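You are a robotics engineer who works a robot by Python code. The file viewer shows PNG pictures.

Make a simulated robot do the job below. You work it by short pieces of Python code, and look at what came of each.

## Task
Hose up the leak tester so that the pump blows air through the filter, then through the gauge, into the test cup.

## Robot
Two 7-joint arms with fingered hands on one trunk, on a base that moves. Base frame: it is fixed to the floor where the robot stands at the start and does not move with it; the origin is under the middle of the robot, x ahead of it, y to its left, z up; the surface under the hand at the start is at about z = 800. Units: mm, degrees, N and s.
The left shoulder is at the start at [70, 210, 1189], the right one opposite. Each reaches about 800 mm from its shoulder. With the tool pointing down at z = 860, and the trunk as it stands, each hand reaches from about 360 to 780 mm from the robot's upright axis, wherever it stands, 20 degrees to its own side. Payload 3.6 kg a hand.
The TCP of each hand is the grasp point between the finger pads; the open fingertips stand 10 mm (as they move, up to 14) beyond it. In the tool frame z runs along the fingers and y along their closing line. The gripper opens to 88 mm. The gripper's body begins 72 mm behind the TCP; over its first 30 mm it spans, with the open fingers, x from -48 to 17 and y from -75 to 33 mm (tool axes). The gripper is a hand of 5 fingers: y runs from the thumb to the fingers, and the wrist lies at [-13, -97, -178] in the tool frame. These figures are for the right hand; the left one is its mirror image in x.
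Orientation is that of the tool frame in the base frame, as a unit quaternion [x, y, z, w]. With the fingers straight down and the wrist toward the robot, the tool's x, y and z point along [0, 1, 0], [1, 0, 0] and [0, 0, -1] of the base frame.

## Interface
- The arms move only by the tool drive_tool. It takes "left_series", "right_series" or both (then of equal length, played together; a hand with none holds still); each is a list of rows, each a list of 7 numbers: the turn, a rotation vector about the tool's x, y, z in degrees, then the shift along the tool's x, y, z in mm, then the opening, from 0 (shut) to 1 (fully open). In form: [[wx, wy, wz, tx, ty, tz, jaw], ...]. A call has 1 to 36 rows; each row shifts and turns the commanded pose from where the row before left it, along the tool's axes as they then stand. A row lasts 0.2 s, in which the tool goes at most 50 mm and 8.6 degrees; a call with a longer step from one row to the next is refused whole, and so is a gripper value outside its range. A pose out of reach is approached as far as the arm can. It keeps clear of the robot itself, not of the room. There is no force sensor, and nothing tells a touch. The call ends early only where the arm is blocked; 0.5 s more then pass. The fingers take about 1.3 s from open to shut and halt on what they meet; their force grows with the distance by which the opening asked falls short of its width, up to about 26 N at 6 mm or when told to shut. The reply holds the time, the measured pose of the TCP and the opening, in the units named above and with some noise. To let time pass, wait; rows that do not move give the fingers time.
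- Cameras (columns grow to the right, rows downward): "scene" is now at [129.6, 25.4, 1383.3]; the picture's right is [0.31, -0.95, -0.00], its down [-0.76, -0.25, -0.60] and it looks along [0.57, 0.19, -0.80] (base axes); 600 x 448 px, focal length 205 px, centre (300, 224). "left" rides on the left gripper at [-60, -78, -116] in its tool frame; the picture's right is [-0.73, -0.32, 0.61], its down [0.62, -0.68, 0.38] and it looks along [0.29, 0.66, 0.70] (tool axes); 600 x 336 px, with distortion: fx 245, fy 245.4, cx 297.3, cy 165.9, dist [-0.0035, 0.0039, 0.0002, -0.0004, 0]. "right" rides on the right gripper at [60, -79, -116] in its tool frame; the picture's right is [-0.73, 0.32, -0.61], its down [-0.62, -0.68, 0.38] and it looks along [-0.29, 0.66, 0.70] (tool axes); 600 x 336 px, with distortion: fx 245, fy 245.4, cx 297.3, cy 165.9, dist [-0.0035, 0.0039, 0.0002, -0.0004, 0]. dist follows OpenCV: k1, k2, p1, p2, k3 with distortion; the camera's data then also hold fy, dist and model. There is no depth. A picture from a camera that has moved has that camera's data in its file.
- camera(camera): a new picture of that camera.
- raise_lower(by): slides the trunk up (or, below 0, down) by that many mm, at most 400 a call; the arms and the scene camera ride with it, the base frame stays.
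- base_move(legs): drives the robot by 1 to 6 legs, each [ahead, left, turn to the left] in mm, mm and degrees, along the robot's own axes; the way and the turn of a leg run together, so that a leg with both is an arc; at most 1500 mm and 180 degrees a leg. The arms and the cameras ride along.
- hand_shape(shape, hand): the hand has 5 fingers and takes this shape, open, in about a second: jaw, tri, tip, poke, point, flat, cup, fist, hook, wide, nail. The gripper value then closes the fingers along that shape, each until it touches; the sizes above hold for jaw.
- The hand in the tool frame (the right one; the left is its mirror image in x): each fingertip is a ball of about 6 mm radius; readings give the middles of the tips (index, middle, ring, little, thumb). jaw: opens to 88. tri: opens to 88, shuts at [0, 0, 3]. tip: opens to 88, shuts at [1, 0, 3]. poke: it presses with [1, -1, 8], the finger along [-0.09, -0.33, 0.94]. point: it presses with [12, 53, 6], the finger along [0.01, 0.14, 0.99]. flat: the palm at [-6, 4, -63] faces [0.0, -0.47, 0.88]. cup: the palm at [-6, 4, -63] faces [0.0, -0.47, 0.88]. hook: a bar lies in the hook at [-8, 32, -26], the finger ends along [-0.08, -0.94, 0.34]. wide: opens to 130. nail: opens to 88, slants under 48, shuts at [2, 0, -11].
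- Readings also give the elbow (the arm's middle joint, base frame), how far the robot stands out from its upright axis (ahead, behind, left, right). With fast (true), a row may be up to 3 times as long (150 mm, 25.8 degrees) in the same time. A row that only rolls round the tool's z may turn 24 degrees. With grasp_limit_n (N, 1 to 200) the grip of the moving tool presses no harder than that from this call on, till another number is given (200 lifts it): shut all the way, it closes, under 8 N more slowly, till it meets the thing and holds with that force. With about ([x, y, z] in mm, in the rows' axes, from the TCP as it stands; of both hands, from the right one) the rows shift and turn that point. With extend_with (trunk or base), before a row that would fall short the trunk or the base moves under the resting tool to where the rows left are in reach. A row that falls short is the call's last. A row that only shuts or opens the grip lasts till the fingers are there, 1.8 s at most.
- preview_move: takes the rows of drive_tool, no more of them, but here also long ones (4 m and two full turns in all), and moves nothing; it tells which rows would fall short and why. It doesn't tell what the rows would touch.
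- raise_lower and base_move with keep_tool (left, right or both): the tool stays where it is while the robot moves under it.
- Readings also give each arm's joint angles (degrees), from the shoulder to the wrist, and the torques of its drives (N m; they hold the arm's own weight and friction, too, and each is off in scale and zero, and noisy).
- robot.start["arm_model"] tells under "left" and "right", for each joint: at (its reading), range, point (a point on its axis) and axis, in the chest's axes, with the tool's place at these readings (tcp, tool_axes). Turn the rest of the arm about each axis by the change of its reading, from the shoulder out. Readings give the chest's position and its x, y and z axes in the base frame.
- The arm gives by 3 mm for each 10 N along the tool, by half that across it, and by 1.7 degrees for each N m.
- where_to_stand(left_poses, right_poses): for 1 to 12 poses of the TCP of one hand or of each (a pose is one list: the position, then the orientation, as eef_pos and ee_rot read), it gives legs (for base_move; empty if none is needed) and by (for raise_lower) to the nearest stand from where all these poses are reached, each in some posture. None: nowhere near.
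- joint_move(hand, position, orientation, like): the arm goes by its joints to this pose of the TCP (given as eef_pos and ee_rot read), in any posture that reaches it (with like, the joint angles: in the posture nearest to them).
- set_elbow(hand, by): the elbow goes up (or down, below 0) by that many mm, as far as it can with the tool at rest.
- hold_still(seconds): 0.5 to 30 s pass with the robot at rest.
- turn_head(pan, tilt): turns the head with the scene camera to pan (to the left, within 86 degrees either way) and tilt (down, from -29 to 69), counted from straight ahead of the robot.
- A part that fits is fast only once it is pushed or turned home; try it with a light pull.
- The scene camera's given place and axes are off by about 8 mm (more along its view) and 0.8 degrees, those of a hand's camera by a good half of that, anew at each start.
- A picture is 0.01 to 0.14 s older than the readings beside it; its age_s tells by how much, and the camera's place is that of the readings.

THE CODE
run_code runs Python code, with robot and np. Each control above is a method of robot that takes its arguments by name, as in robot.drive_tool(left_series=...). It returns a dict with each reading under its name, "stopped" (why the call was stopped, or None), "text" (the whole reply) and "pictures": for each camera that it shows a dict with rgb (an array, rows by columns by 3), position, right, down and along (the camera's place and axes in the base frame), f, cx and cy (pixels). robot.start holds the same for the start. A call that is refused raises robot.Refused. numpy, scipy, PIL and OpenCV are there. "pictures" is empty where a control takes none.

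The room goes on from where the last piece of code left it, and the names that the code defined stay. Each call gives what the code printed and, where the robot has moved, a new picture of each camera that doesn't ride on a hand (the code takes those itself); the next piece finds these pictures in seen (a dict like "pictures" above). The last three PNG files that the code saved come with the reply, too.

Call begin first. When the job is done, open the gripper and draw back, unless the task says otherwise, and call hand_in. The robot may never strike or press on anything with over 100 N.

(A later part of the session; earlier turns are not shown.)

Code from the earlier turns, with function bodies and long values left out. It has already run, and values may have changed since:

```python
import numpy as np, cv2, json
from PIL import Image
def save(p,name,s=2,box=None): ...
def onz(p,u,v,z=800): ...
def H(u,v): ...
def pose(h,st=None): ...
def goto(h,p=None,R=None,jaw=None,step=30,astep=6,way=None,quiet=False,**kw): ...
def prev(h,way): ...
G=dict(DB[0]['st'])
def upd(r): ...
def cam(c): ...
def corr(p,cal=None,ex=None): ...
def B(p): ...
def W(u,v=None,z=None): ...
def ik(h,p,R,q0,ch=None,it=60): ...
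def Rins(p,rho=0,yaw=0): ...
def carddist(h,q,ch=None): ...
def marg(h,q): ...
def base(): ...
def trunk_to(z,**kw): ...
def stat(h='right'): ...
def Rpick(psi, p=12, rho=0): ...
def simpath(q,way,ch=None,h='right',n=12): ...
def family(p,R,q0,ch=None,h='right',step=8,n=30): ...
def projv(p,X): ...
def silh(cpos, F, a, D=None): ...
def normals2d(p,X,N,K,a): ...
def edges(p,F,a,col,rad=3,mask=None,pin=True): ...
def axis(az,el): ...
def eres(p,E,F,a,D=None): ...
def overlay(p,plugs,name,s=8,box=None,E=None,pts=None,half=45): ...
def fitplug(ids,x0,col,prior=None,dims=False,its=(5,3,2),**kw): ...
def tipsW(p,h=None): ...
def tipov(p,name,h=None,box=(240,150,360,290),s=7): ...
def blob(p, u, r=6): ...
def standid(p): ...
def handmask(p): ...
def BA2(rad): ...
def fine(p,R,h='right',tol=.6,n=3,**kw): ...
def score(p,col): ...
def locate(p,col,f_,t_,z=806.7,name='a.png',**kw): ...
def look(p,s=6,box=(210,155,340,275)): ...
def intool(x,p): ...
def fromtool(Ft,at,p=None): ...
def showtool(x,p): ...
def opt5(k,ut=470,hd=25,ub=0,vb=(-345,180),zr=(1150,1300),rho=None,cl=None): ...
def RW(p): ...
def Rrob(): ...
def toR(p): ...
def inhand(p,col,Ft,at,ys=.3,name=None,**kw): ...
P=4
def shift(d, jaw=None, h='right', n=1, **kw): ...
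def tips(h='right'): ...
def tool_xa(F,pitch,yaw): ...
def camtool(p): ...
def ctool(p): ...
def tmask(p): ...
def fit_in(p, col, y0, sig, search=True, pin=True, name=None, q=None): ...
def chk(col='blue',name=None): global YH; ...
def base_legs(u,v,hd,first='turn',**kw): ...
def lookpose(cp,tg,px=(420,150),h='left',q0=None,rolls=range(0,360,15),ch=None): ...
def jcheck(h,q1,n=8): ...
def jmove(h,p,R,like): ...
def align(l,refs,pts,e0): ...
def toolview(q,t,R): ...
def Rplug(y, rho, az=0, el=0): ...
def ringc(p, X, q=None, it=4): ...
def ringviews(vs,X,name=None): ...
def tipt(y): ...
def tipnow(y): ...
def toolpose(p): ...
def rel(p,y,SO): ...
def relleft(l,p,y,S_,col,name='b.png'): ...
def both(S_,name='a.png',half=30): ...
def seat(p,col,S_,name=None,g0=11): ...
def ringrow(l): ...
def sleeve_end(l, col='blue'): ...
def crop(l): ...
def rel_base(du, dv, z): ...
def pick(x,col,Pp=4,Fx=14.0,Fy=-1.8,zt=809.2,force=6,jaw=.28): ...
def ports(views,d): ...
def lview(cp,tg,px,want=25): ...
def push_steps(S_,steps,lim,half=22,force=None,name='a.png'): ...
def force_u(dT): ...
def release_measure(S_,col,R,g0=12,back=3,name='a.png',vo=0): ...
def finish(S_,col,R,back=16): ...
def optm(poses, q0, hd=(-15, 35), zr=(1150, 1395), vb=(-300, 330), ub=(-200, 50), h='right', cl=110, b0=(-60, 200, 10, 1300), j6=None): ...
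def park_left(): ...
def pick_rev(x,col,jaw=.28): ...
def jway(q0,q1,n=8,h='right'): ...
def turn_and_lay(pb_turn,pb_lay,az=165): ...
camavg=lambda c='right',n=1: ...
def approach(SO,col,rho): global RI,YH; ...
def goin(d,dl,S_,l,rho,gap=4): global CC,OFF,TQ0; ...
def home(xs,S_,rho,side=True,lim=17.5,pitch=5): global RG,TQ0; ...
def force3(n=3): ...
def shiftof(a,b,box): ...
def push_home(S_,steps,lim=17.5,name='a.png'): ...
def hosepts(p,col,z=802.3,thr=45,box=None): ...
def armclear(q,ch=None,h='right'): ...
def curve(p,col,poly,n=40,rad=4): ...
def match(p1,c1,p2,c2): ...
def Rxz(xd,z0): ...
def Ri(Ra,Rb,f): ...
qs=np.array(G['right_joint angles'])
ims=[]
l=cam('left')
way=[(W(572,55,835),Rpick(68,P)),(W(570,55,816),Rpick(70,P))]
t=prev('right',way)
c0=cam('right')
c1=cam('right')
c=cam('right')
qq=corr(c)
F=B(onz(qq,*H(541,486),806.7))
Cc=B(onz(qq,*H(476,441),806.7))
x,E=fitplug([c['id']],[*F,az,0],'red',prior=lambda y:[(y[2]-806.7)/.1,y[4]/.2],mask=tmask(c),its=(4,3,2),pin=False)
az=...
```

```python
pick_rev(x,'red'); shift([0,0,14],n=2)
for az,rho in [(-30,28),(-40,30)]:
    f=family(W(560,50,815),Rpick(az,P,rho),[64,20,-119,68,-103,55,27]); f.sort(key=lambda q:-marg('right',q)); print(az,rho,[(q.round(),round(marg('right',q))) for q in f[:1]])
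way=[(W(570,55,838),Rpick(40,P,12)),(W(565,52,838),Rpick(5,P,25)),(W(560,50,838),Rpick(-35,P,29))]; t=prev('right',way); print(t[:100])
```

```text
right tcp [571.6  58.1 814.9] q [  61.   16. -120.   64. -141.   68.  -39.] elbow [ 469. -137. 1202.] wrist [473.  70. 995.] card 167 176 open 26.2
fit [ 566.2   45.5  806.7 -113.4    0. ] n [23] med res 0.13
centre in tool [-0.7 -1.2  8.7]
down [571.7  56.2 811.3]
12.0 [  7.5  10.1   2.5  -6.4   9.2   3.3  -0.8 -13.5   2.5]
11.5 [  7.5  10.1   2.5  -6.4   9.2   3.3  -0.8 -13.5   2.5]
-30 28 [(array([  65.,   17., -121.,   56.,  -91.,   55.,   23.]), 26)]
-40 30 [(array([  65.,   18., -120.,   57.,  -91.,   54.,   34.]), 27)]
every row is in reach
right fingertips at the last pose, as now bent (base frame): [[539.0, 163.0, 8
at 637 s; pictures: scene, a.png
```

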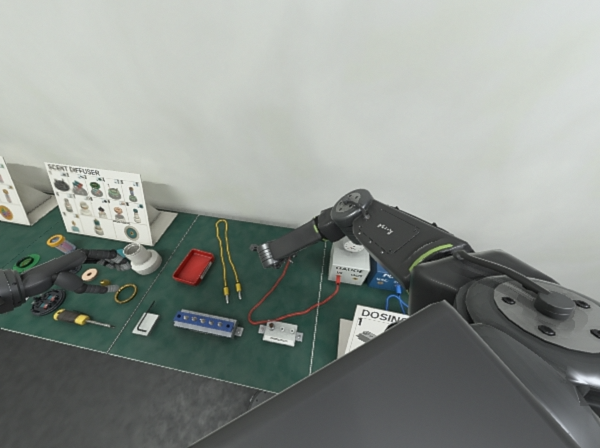

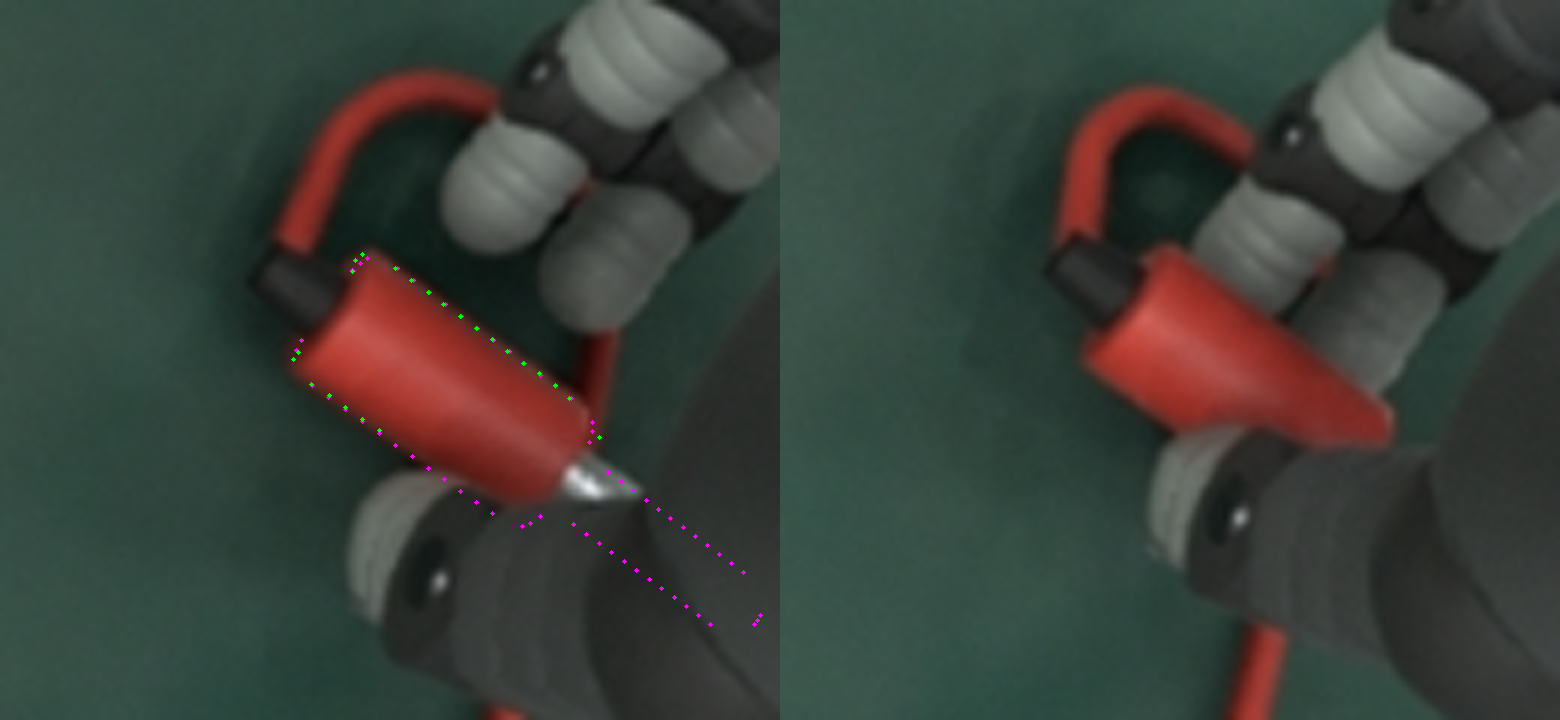

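```python
ims=[]
for way in ([(W(570,55,838),Rpick(40,P,12)),(W(565,52,838),Rpick(10,P,24))],[(W(560,50,838),Rpick(-42,P,28))]):
    goto('right',way=way,step=15,astep=4,quiet=True); upd(robot.hold_still(seconds=1)); stat(); print(tips())
    c=cam('right'); ims.append(cv2.resize(c['rgb'],None,fx=2,fy=2,interpolation=cv2.INTER_CUBIC))
Image.fromarray(np.vstack(ims)).save('a.png'); l=cam('left'); save(l,'l.png',5,(330,120,540,330))
```

```text
right tcp [564.4  51.4 839.9] q [  60.   24. -103.   64. -114.   68.  -10.] elbow [ 484. -172. 1208.] wrist [ 536.   62. 1041.] card 184 187 open 10.2
[  8.   10.2   3.1  -6.4   9.2   3.3   1.  -12.9   1.9]
right tcp [559.3  50.1 838. ] q [  56.   22.  -94.   61. -110.   70.   34.] elbow [ 474. -173. 1192.] wrist [ 542.   68. 1040.] card 170 170 open 10.1
[  8.   10.2   3.1  -6.4   9.2   3.3   1.  -12.9   1.9]
at 646 s; pictures: scene, a.png, l.png
```

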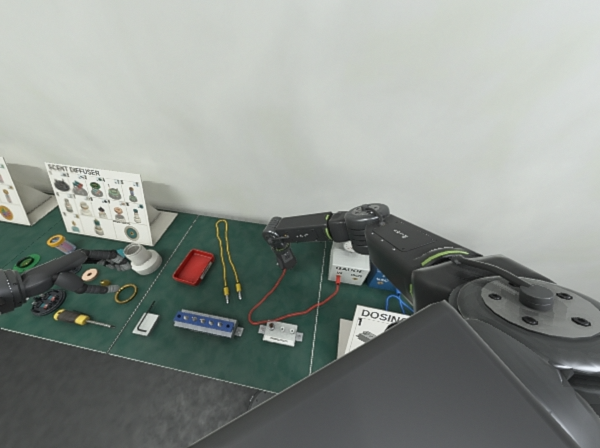

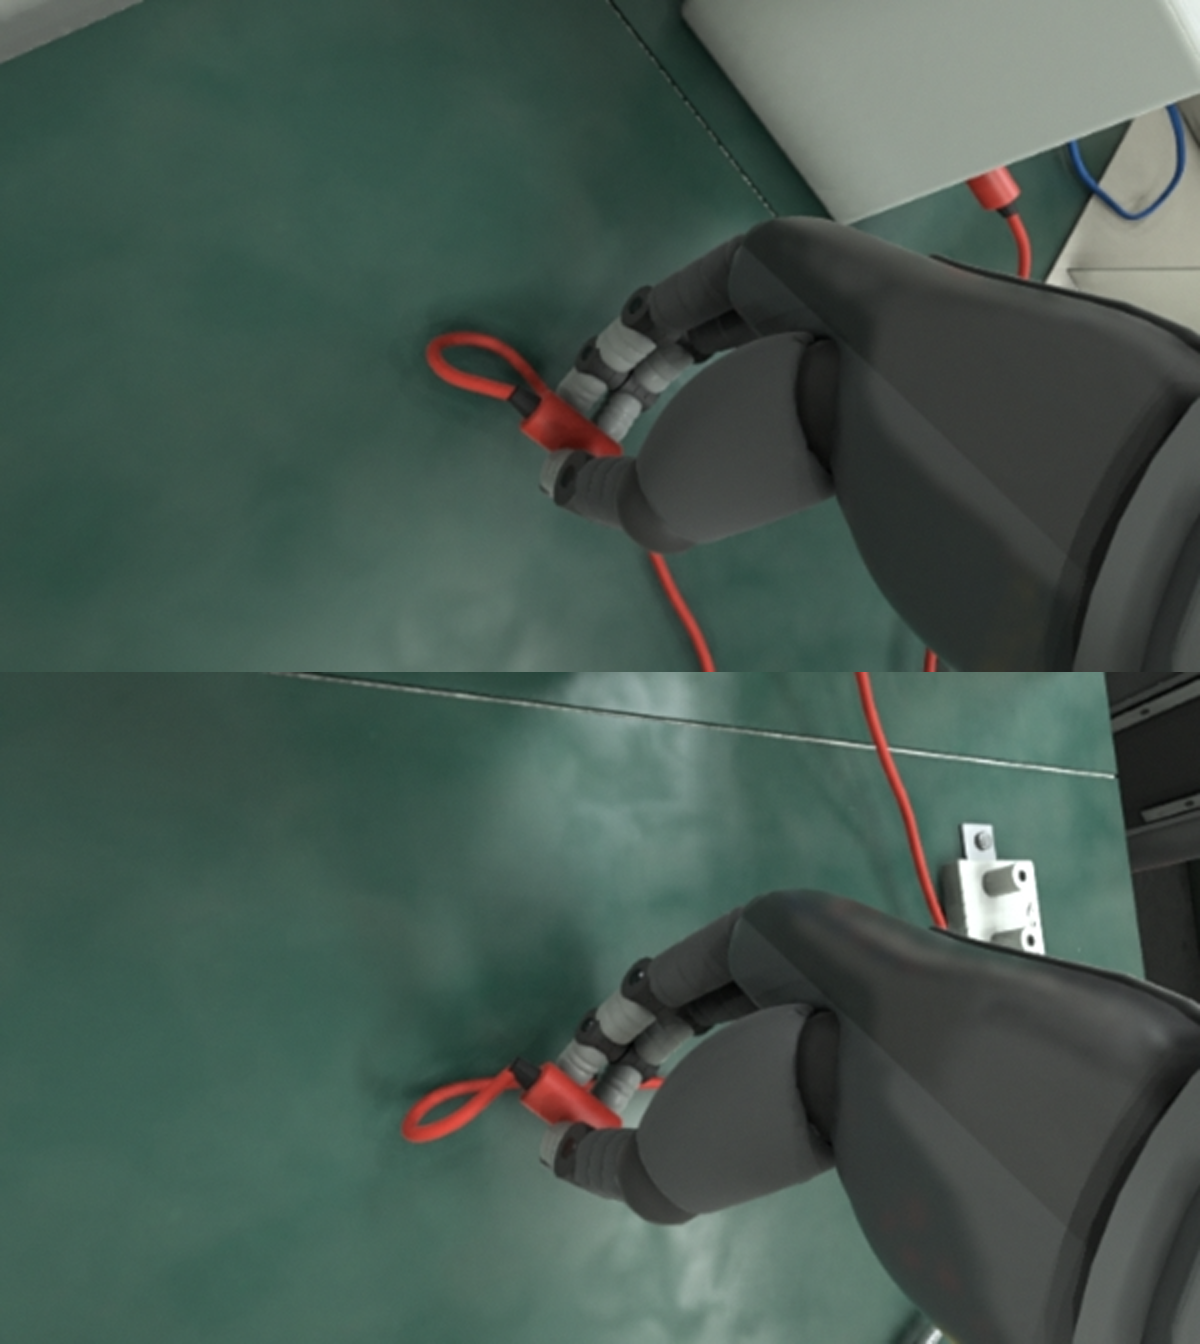

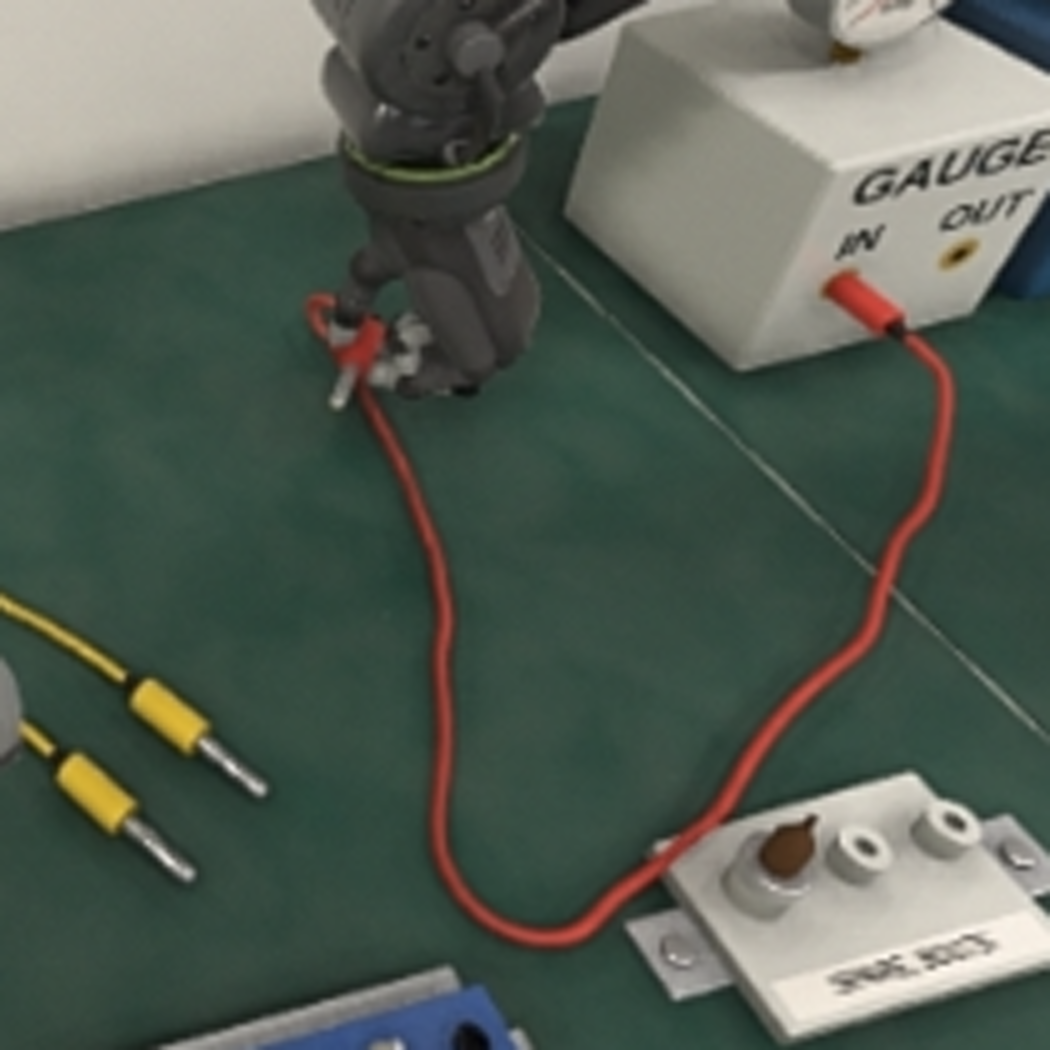

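```python
way=[(W(575,78,832),Rpick(-45,P,24)),(W(578,82,817),Rpick(-45,P,22))]; t=prev('right',way); print(t[:30]); assert 'every row' in t
goto('right',way=way,step=10,astep=4,quiet=True); upd(robot.hold_still(seconds=.5)); stat(); print(tips())
c=cam('right'); save(c,'a.png'); l=cam('left'); save(l,'l.png',5,(330,120,540,330))
```

```text
right hand would fall short: r
Traceback (most recent call last):
  File "code152", line 1, in <module>
    way=[(W(575,78,832),Rpick(-45,P,24)),(W(578,82,817),Rpick(-45,P,22))]; t=prev('right',way); print(t[:30]); assert 'every row' in t
                                                                                                                      ^^^^^^^^^^^^^^^^
AssertionError
at 646 s; pictures: scene
```

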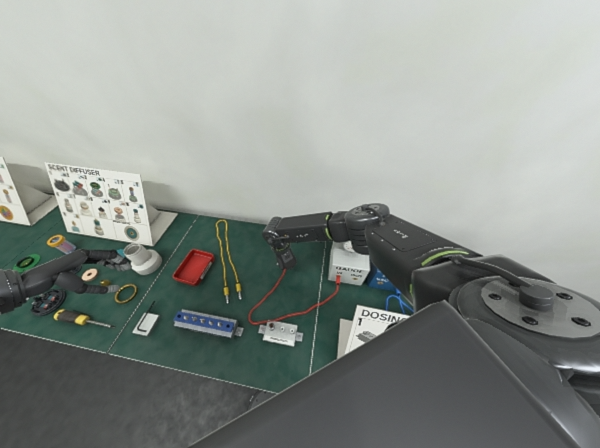

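```python
print(t[:400])
upd(robot.set_elbow(hand='right',by=45)); stat()
for way in ([(W(572,76,832),Rpick(-45,P,24)),(W(574,80,817),Rpick(-45,P,22))],[(W(570,74,832),Rpick(-42,P,27)),(W(570,78,818),Rpick(-42,P,27))]):
    t=prev('right',way); print(t[:30])
    if 'every row' in t: break
assert 'every row' in t
goto('right',way=way,step=10,astep=4,quiet=True); upd(robot.hold_still(seconds=.5)); stat(); print(tips())
c=cam('right'); save(c,'a.png'); l=cam('left'); save(l,'l.png',5,(330,120,540,330))
```

```text
right hand would fall short: row 2 (row 2: the arm is stretched; short by 4.0 mm and 0.0 degrees; the last pose is in reach with the trunk moved by -100.0 mm; with extend_with the robot looks for a place from which the rows are in reach)
right fingertips at the last pose, as now bent (base frame): [[549.0, 198.0, 810.0], [537.0, 207.0, 810.0], [517.0, 208.0, 867.0], [508.0, 213.0, 871.0], [555.0, 
right tcp [559.3  49.8 837.6] q [  68.   19. -119.   61.  -91.   58.   36.] elbow [ 490. -146. 1233.] wrist [ 542.   68. 1039.] card 206 207 open 10.5
every row is in reach
right fi
right tcp [574.5  80.3 816. ] q [  57.   -3. -111.   11.  -80.   69.    9.] elbow [ 403.  -57. 1184.] wrist [ 573.  112. 1017.] card 169 166 open 10.5
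[  8.   10.2   3.1  -8.3  10.4   3.6   0.4 -12.8   1.9]
at 649 s; pictures: scene, a.png, l.png
```

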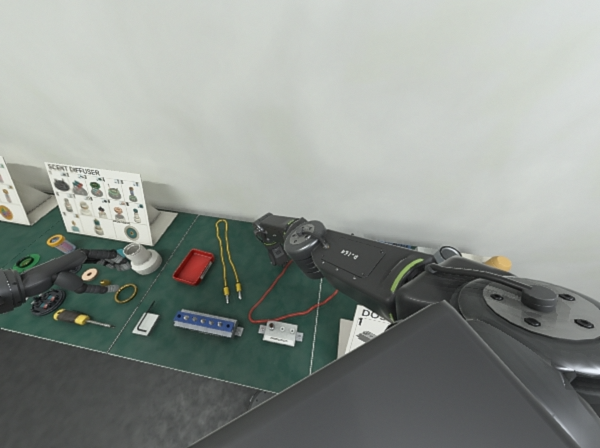

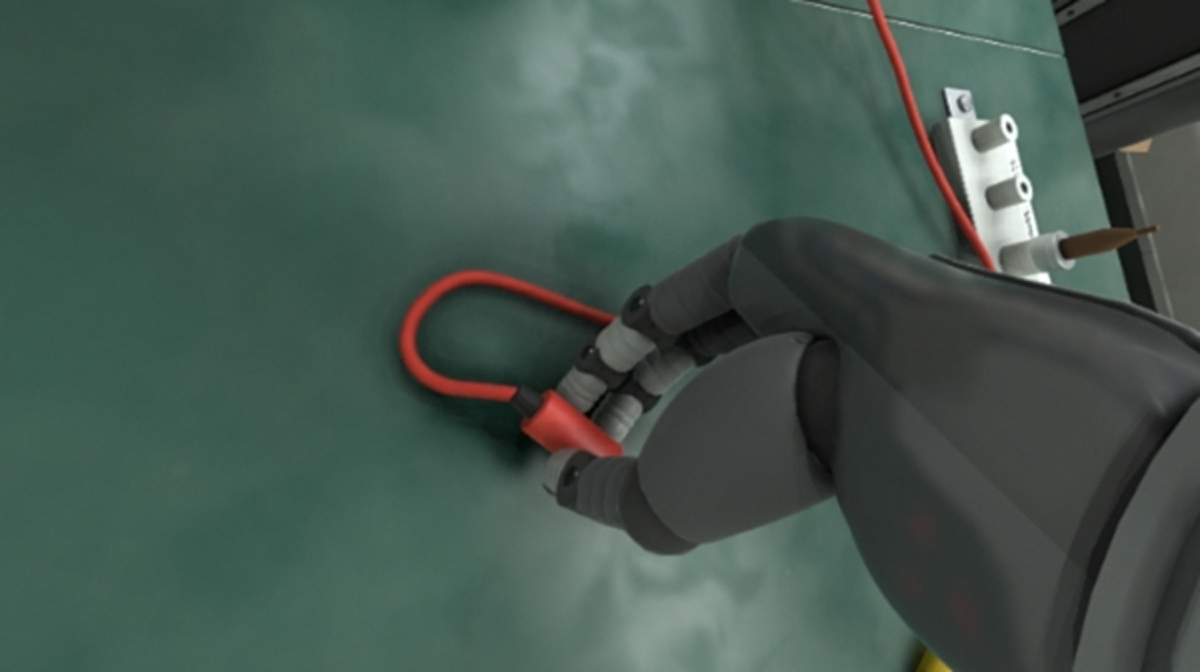

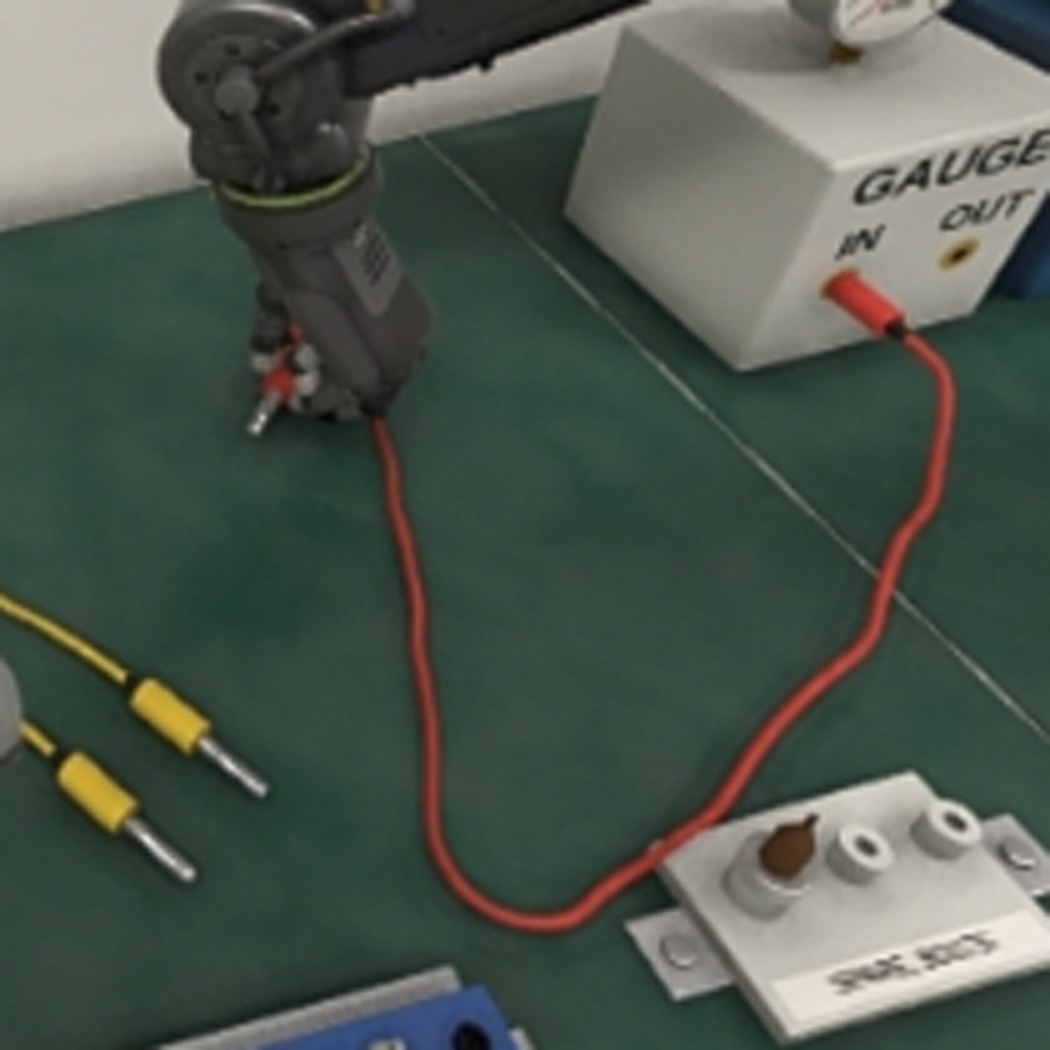

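```python
shift([0,0,-2],n=1); shift([0,0,0],jaw=.3,n=2); upd(robot.hold_still(seconds=.5)); shift([-5,-5,50],n=5); upd(robot.hold_still(seconds=1.5)); stat()
c=cam('right'); save(c,'a.png'); l=cam('left'); save(l,'l.png',5,(330,120,540,330))
```

```text
right tcp [568.5  73.3 866.1] q [  69.   14. -114.   51.  -83.   69.   30.] elbow [ 481. -118. 1236.] wrist [ 567.  106. 1068.] card 217 208 open 26.2
at 656 s; pictures: scene, a.png, l.png
```

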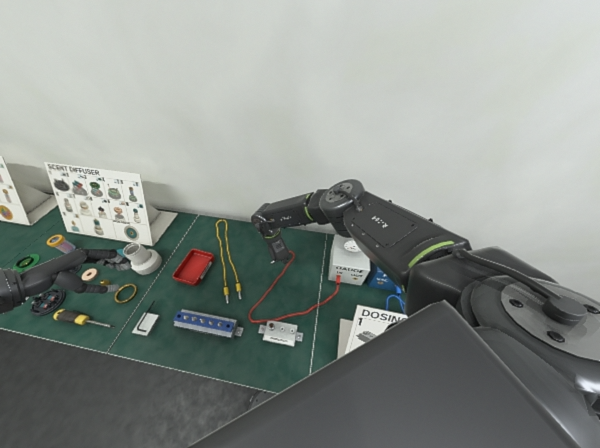

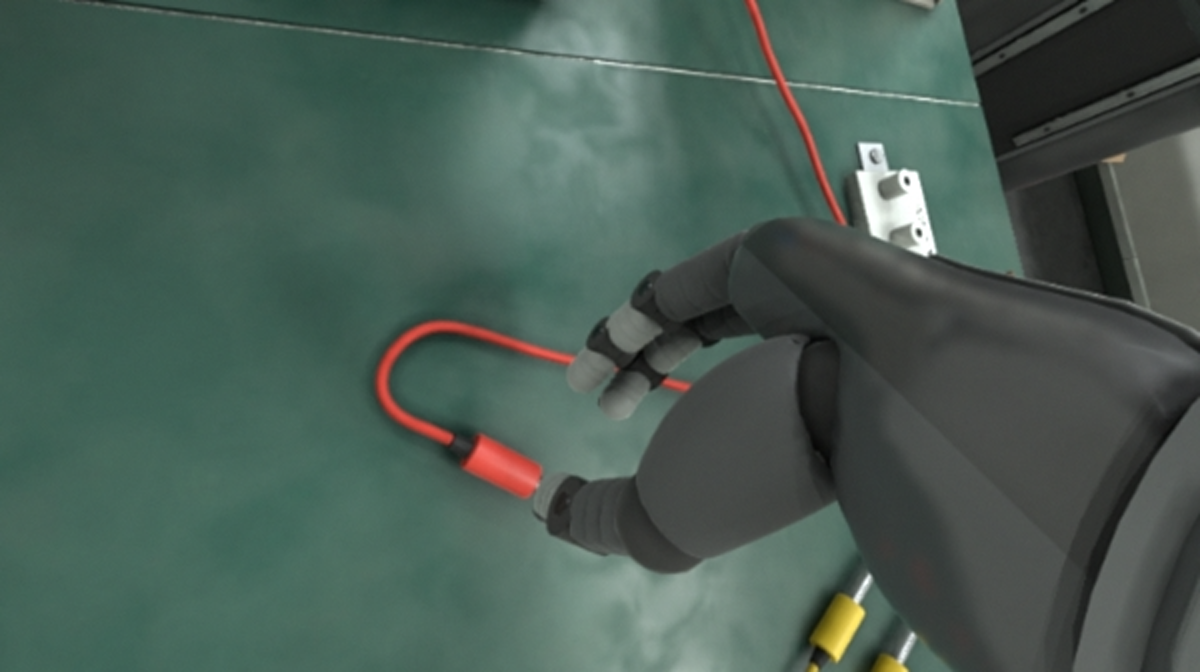

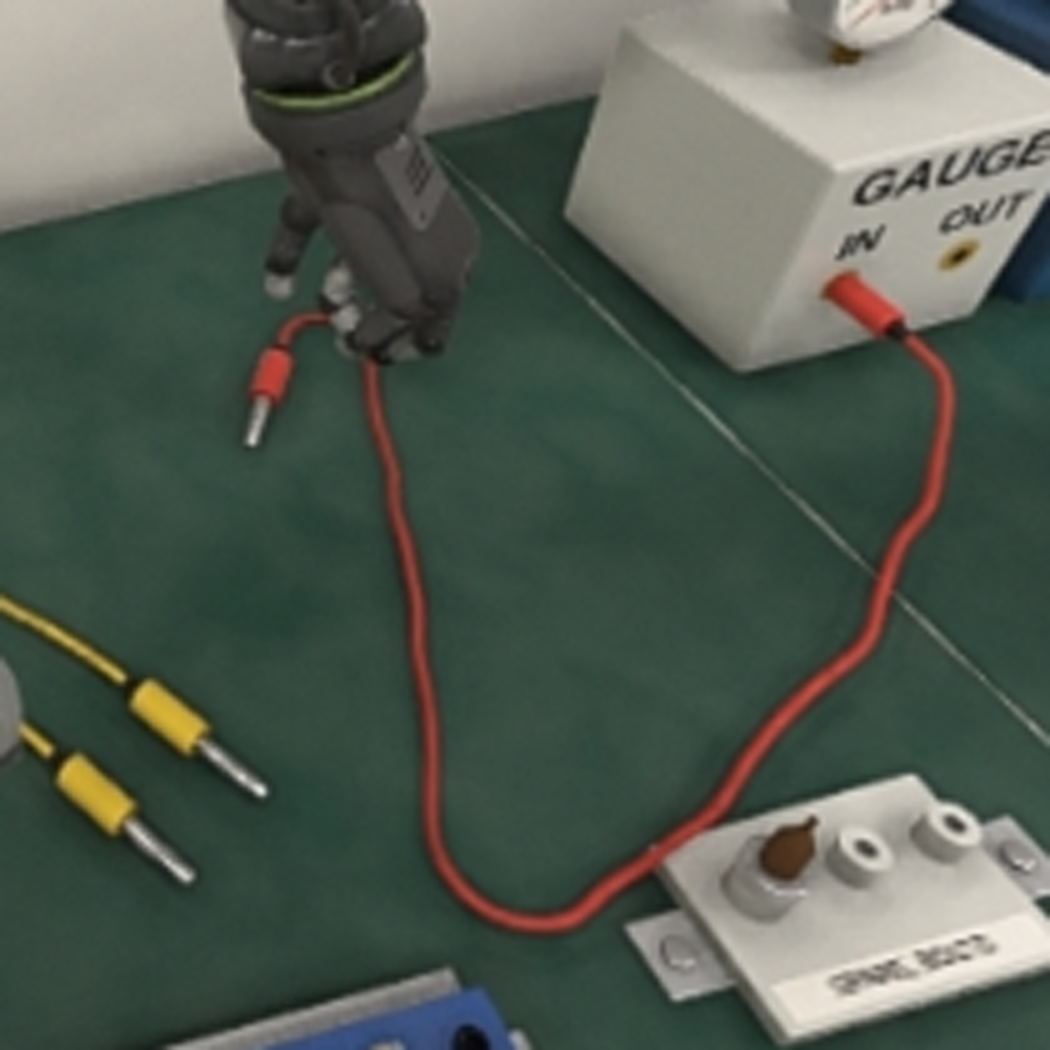

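```python
qq=corr(c); F=B(onz(qq,*H(534,482),806.7)); Cc=B(onz(qq,*H(472,450),806.7)); az=np.degrees(np.arctan2(*(F-Cc)[1::-1])); print(F,az)
x,E=fitplug([c['id']],[*F,az,0],'red',prior=lambda y:[(y[2]-806.7)/.1,y[4]/.2],mask=tmask(c),its=(4,3,2),pin=False)
T=x[:3]-14*B(axis(x[3],0)); qs=np.array(G['right_joint angles'])
f=family(W(T[0],T[1],860),Rpick(x[3],P),[70,30,-128,74,-140,15,-110]); f.sort(key=lambda q:-marg('right',q)); q=f[0]; print(q.round())
s_=(W(565,70,900),pose('right')[1]); qa=ik('right',*s_,qs)
way=[s_]+jway(qa,q,8); t=prev('right',way); print(t[:30],[B(w[0]).round() for w in way])
```

```text
[569.5  95.8 806.7] 140.5095184169095
fit [569.8  95.6 806.7 140.9   0. ] n [29] med res 0.12
[  41.   35.  -74.   76. -149.   35. -137.]
every row is in reach
right fi [array([565.,  70., 900.]), array([560.,  89., 883.]), array([553., 105., 873.]), array([546., 116., 866.]), array([542., 120., 863.]), array([542., 118., 860.]), array([548., 111., 858.]), array([561., 100., 858.]), array([581.,  87., 860.])]
at 656 s; pictures: scene
```

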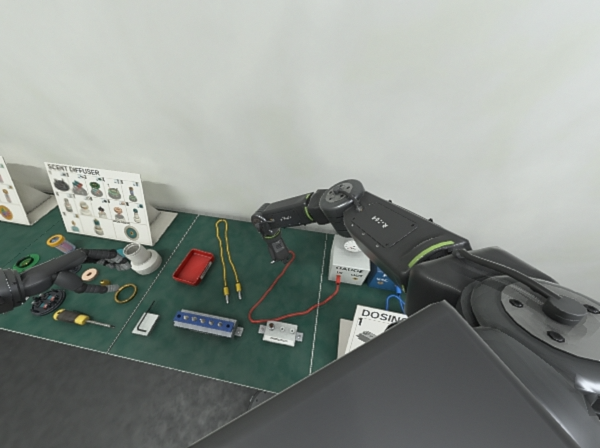

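```python
f2=[q for q in f if q[2]<-112]; q=f2[0]; print(q.round(),round(marg('right',q)),armclear(q),carddist('right',q))
way=[s_]+jway(qa,q,8); t=prev('right',way); print(t[:30],[B(w[0]).round() for w in way]); assert 'every row' in t and min(w[0][2] for w in way)>840
goto('right',way=way,step=25,astep=6,quiet=True); upd(robot.hold_still(seconds=.5)); stat()
a=cam('right'); save(a,'a.png')
```

```text
[  66.   33. -116.   76. -156.   25.  -98.] 8 123.88337927677168 (np.float64(193.18094298406857), np.float64(214.48177097079318))
every row is in reach
right fi [array([565.,  70., 900.]), array([585.,  78., 889.]), array([599.,  87., 882.]), array([605.,  94., 877.]), array([606.,  98., 874.]), array([602., 100., 870.]), array([596.,  97., 867.]), array([588.,  93., 863.]), array([581.,  87., 860.])]
right tcp [580.5  86.5 860.2] q [  66.   33. -116.   77. -157.   25.  -97.] elbow [ 508. -219. 1237.] wrist [ 540.   -7. 1038.] card 194 217 open 26.2
at 665 s; pictures: scene, a.png
```

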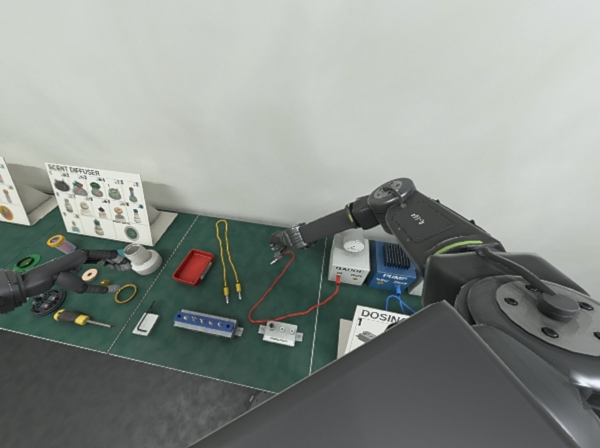

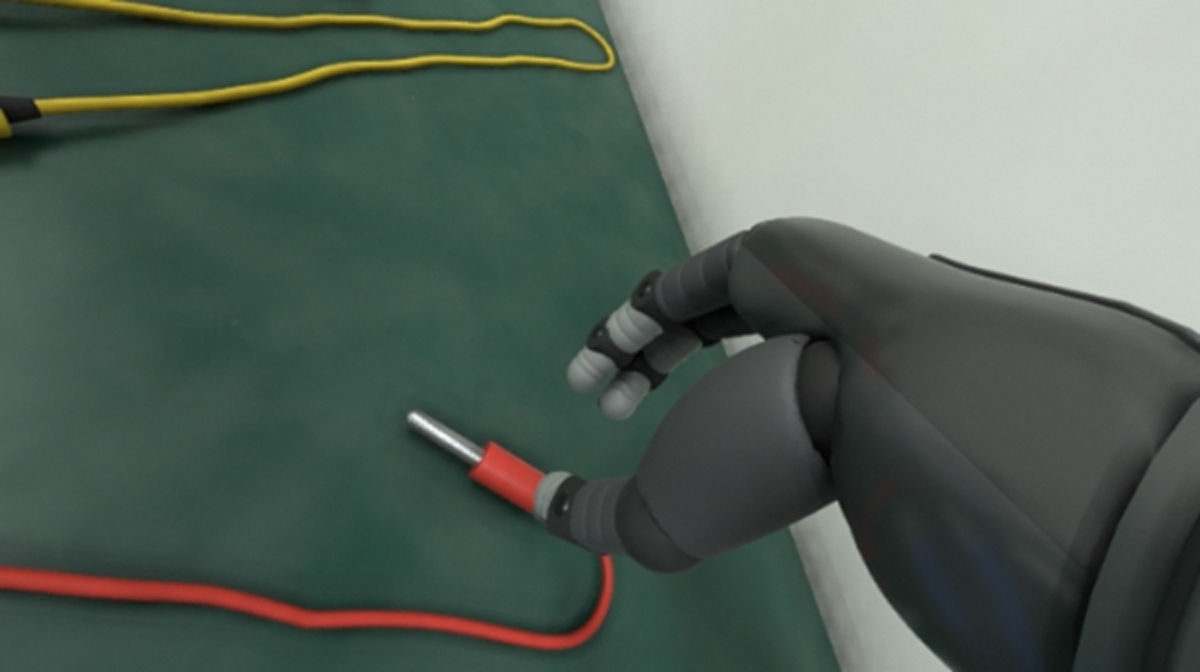

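```python
x=locate(a,'red',H(481,459),H(410,416),name=None)
T=x[:3]-14*B(axis(x[3],0)); t=prev('right',[(W(T[0],T[1],830),Rpick(x[3],P)),(W(T[0],T[1],808),Rpick(x[3],P))]); print(t[:40]); assert 'every row' in t
YH=pick(x,'red',Fy=-1.2); stat()
```

```text
fit [572.1  91.7 806.7 141.8  -0. ] n [53] med res 0.15
every row is in reach
right fingertips a
right tcp [582.4  84.2 815.2] q [  57.   30. -110.   65. -157.   19. -104.] elbow [ 486. -210. 1197.] wrist [543.  -9. 992.] card 168 180 open 25.2
sd 0
fit [572.4  92.7 806.7 142.6  -0. ] n [44] med res 0.12
F in tool [13.3  0.5  9.3] yaw -0.8 tcp z 815.1
down [584.8  85.4 809.5] [11.2  1.1  4.5 -0.2 -0.2 -0.4 -0.2] [ 8.6  1.7  3.3 -0.1 -0.1 -0.2 -0.2]
7.0 [  8.3   7.8   4.   -6.7  10.4   2.6  -0.5 -12.9   2.8]
F [14.6 -3.8  4.2] pitch 4.0 yaw -2.8 tip [44.5 -5.3  6.3] n 45 res 0.17
tcp z 809.8
F [14.  -4.1  4.3] pitch 4.0 yaw -3.5 tip [43.9 -5.9  6.4] n 45 res 0.25
right tcp [584.5  85.5 821. ] q [  57.   30. -108.   65. -154.   19. -109.] elbow [ 486. -212. 1201.] wrist [ 546.   -7. 1000.] card 171 183 open 8.0
at 672 s; pictures: scene, a.png
```

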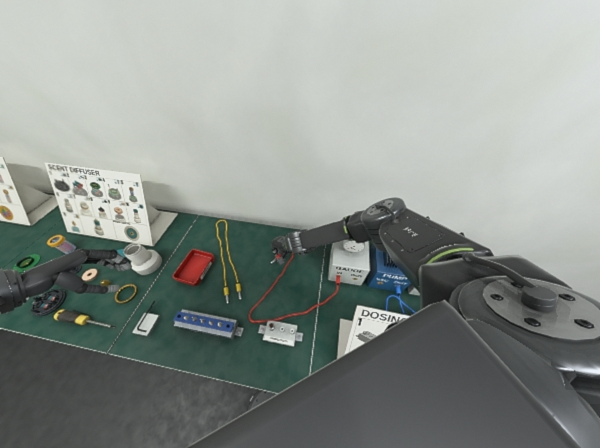

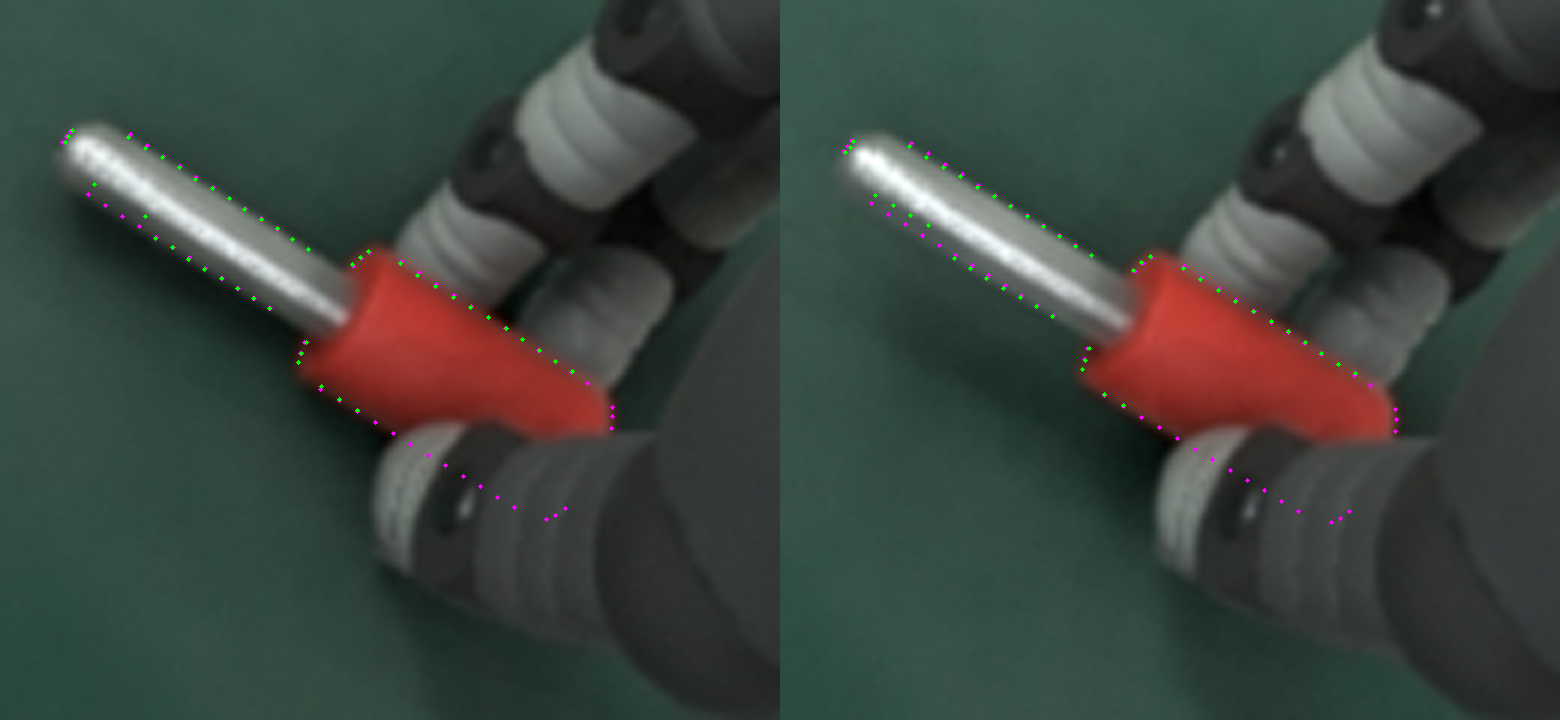

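```python
qs=np.array(G['right_joint angles']); s_=(W(575,75,890),Rpick(138,P)); qa=ik('right',*s_,qs)
f=family(W(520,20,985),Rins(P,20,0),[80,40,-120,100,-115,65,0]); f.sort(key=lambda q:-marg('right',q)); q=f[0]; print(qa.round(),q.round())
way=[s_]+jway(qa,q,8); t=prev('right',way); print(t[:30],[B(w[0]).round() for w in way]); assert 'every row' in t and min(w[0][2] for w in way)>850
goto('right',way=way,step=15,astep=5,quiet=True); upd(robot.hold_still(seconds=1)); stat()
p,y,im=chk('red'); save(p,'a.png'); l=cam('left'); save(l,'l.png',4,(330,40,600,330))
```

```text
[  61.   40. -104.   86. -154.   33. -106.] [  98.   26. -135.   99.  -88.   66.   16.]
every row is in reach
right fi [array([575.,  75., 890.]), array([559.,  87., 902.]), array([546.,  94., 913.]), array([535.,  97., 924.]), array([528.,  94., 935.]), array([524.,  84., 945.]), array([521.,  69., 956.]), array([521.,  47., 969.]), array([520.,  20., 985.])]
right tcp [520.   19.7 983.2] q [  94.   30. -127.  100.  -92.   73.   17.] elbow [ 528. -186. 1353.] wrist [ 493.   51. 1184.] card 270 283 open 7.6
t 681.4 open 7.6 [  7.3   7.8   4.   -7.8   9.6   2.7  -0.5 -13.1   2.8] F [13.6 -5.3  4.3] pitch 4.0 yaw -7.2 tip [43.3 -9.1  6.4] n 46 res 0.18
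at 681 s; pictures: scene, a.png, l.png
```

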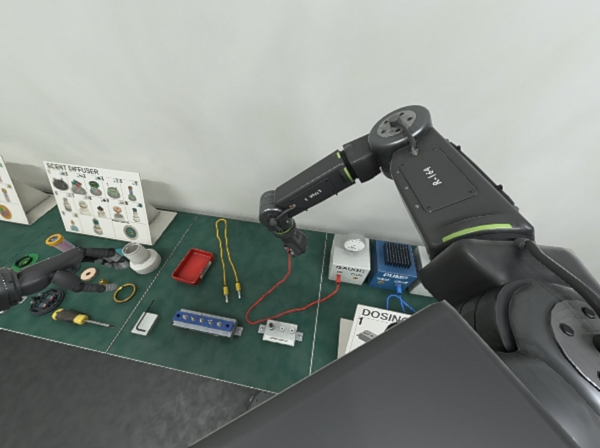

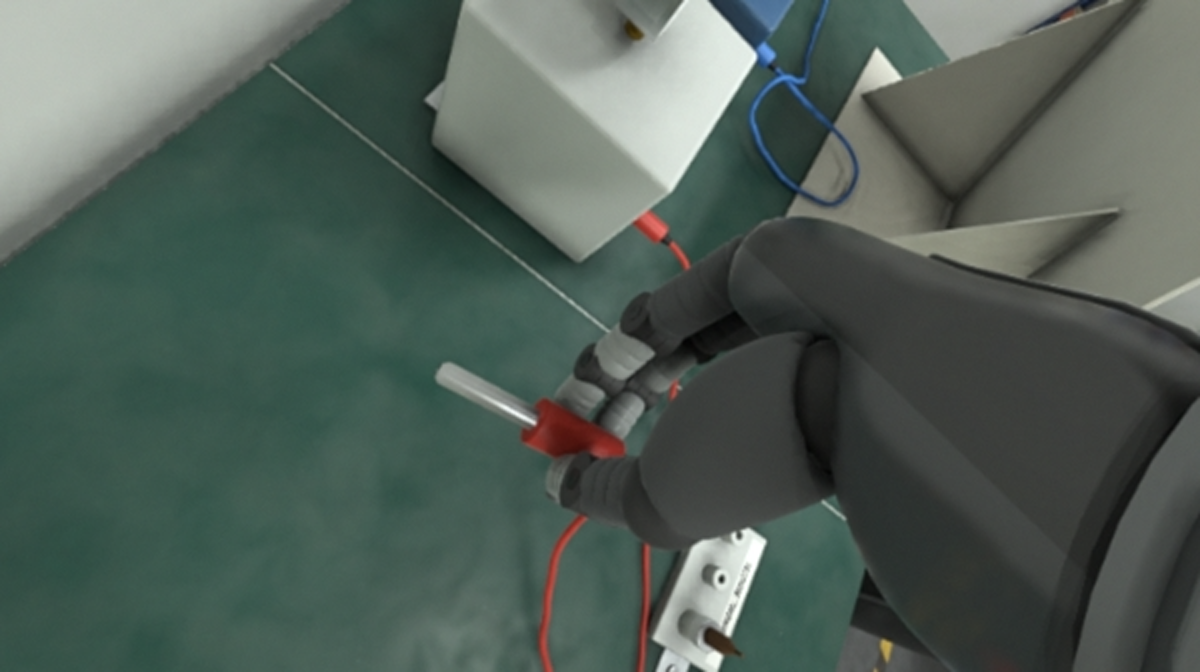

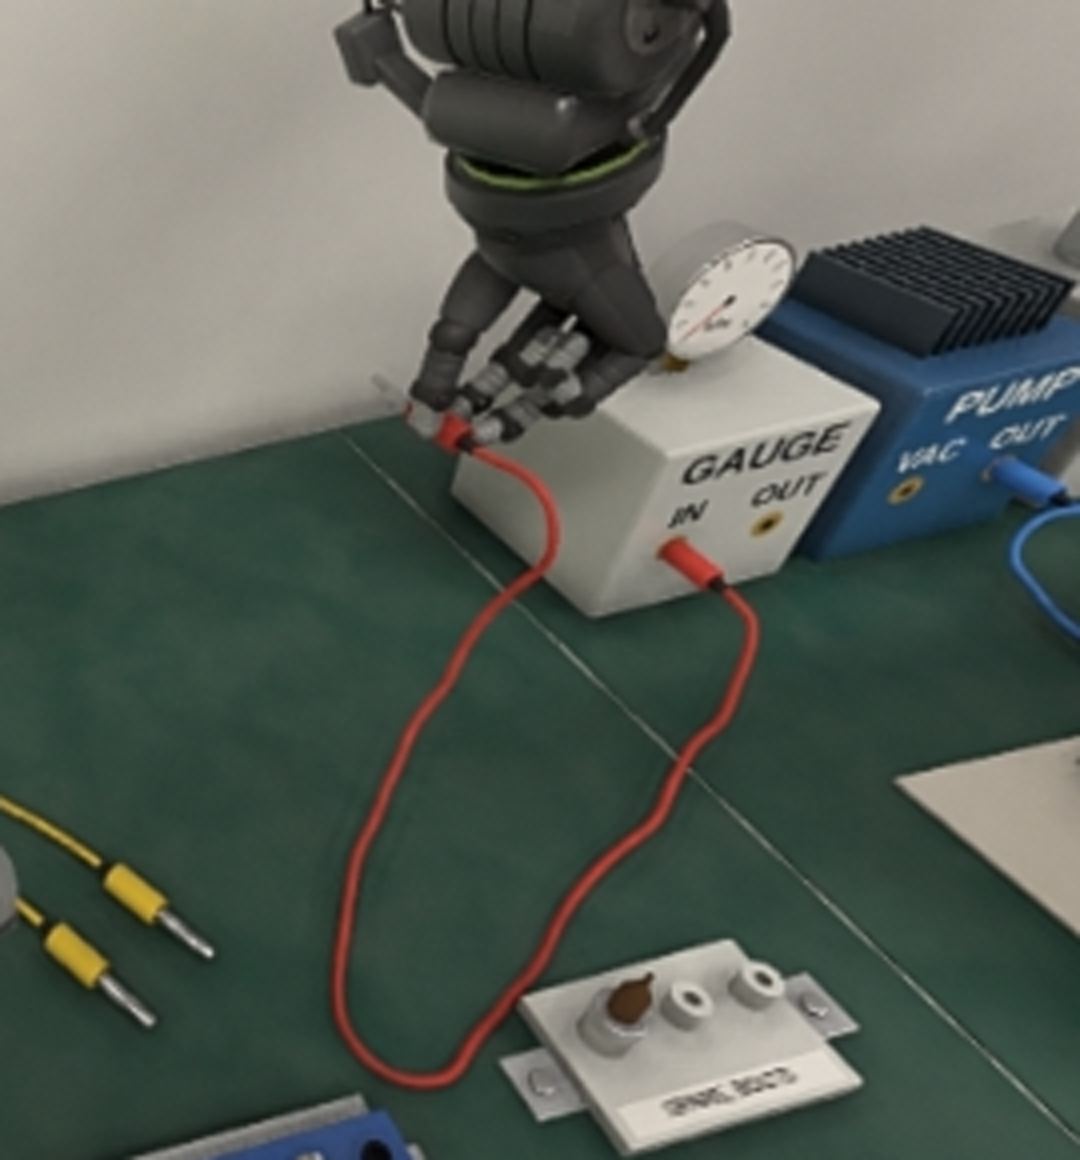

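```python
trunk_to(1395,keep_tool='right'); stat()
RC=Rins(P,20,0); q=np.array(G['right_joint angles'])
way=[(W(470,-40,985),RC),(W(460,-130,980),RC),(W(460,-230,975),RC)]
out,ok=simpath(q,way); print(ok,[(q.round(),round(marg('right',q)),np.round(carddist('right',q))) for q in out[11::12]]); t=prev('right',way); print(t[:40]); assert 'every row' in t
goto('right',way=way,step=20,quiet=True); upd(robot.hold_still(seconds=.5)); stat(); p,y,im=chk('red'); l=cam('left'); save(l,'l.png')
```

```text
chest [69.6, -89.1, 1395.5] None
right tcp [520.5  19.7 982.9] q [  88.   28. -128.   95.  -95.   69.   16.] elbow [ 525. -175. 1369.] wrist [ 494.   50. 1185.] card 275 313 open 7.3
True [(array([  90.,   35., -133.,  112., -104.,   68.,   29.]), 13, array([219., 317.])), (array([  92.,   49., -142.,  124., -116.,   66.,   30.]), 5, array([155., 319.])), (array([  92.,   72., -147.,  129., -129.,   67.,   19.]), 0, array([135., 315.]))]
every row is in reach
right fingertips a
right tcp [ 459.7 -228.6  975.7] q [  80.   76. -132.  130. -130.   72.   15.] elbow [ 465. -426. 1358.] wrist [ 433. -201. 1175.] card 134 303 open 8.4
t 687.0 open 8.4 [  8.1   7.1   3.6  -6.8  11.5   3.   -1.2 -13.    2.7] F [14.1 -6.   4.2] pitch 4.1 yaw -8.6 tip [ 43.6 -10.5   6.3] n 47 res 0.12
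at 687 s; pictures: scene, l.png
```

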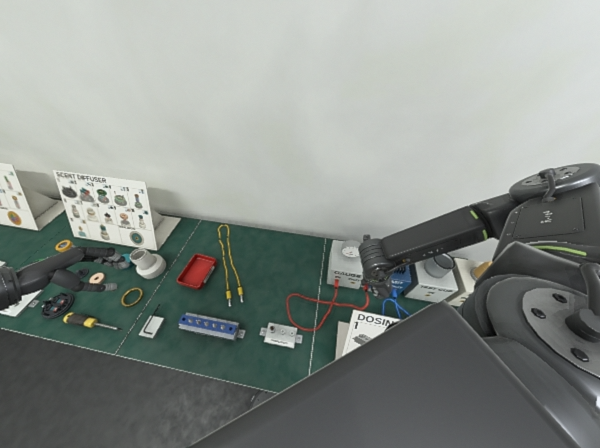

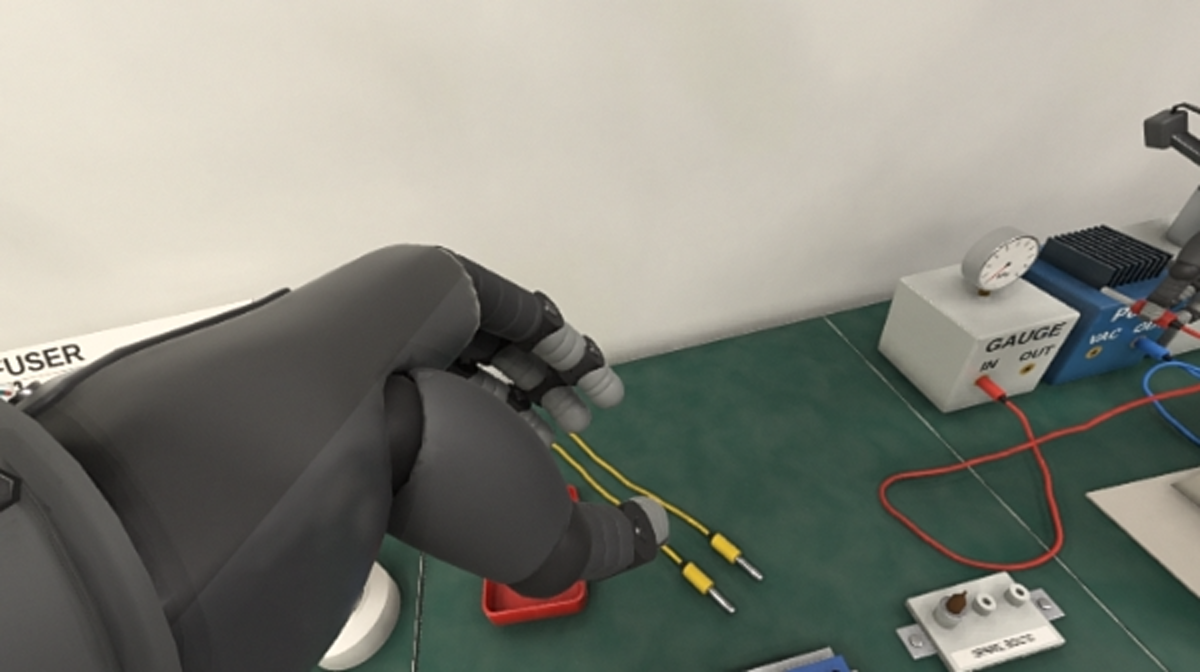

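```python
base_legs(*base()[:2],25,keep_tool='right'); stat()
base_legs(48,-290,25); stat(); p,y,im=chk('red'); l=cam('left'); save(l,'l.png'); save(p,'a.png')
```

```text
base [  44.  -105.4   24.7] None t 689.0
right tcp [ 458.2 -230.9  975.8] q [  80.   62. -128.  125. -125.   74.   13.] elbow [ 451. -437. 1348.] wrist [ 433. -202. 1175.] card 135 293 open 8.4
base [  47.4 -291.2   24.8] None t 691.4
right tcp [ 463.7 -413.8  976.8] q [  80.   62. -128.  125. -125.   74.   13.] elbow [ 454. -621. 1349.] wrist [ 436. -385. 1176.] card 142 296 open 8.4
t 691.4 open 8.4 [  8.1   7.1   3.6  -6.8  11.5   3.   -1.2 -13.    2.7] F [14.5 -5.8  4.5] pitch 3.8 yaw -8.5 tip [ 44.1 -10.2   6.5] n 47 res 0.20
at 691 s; pictures: scene, l.png, a.png
```

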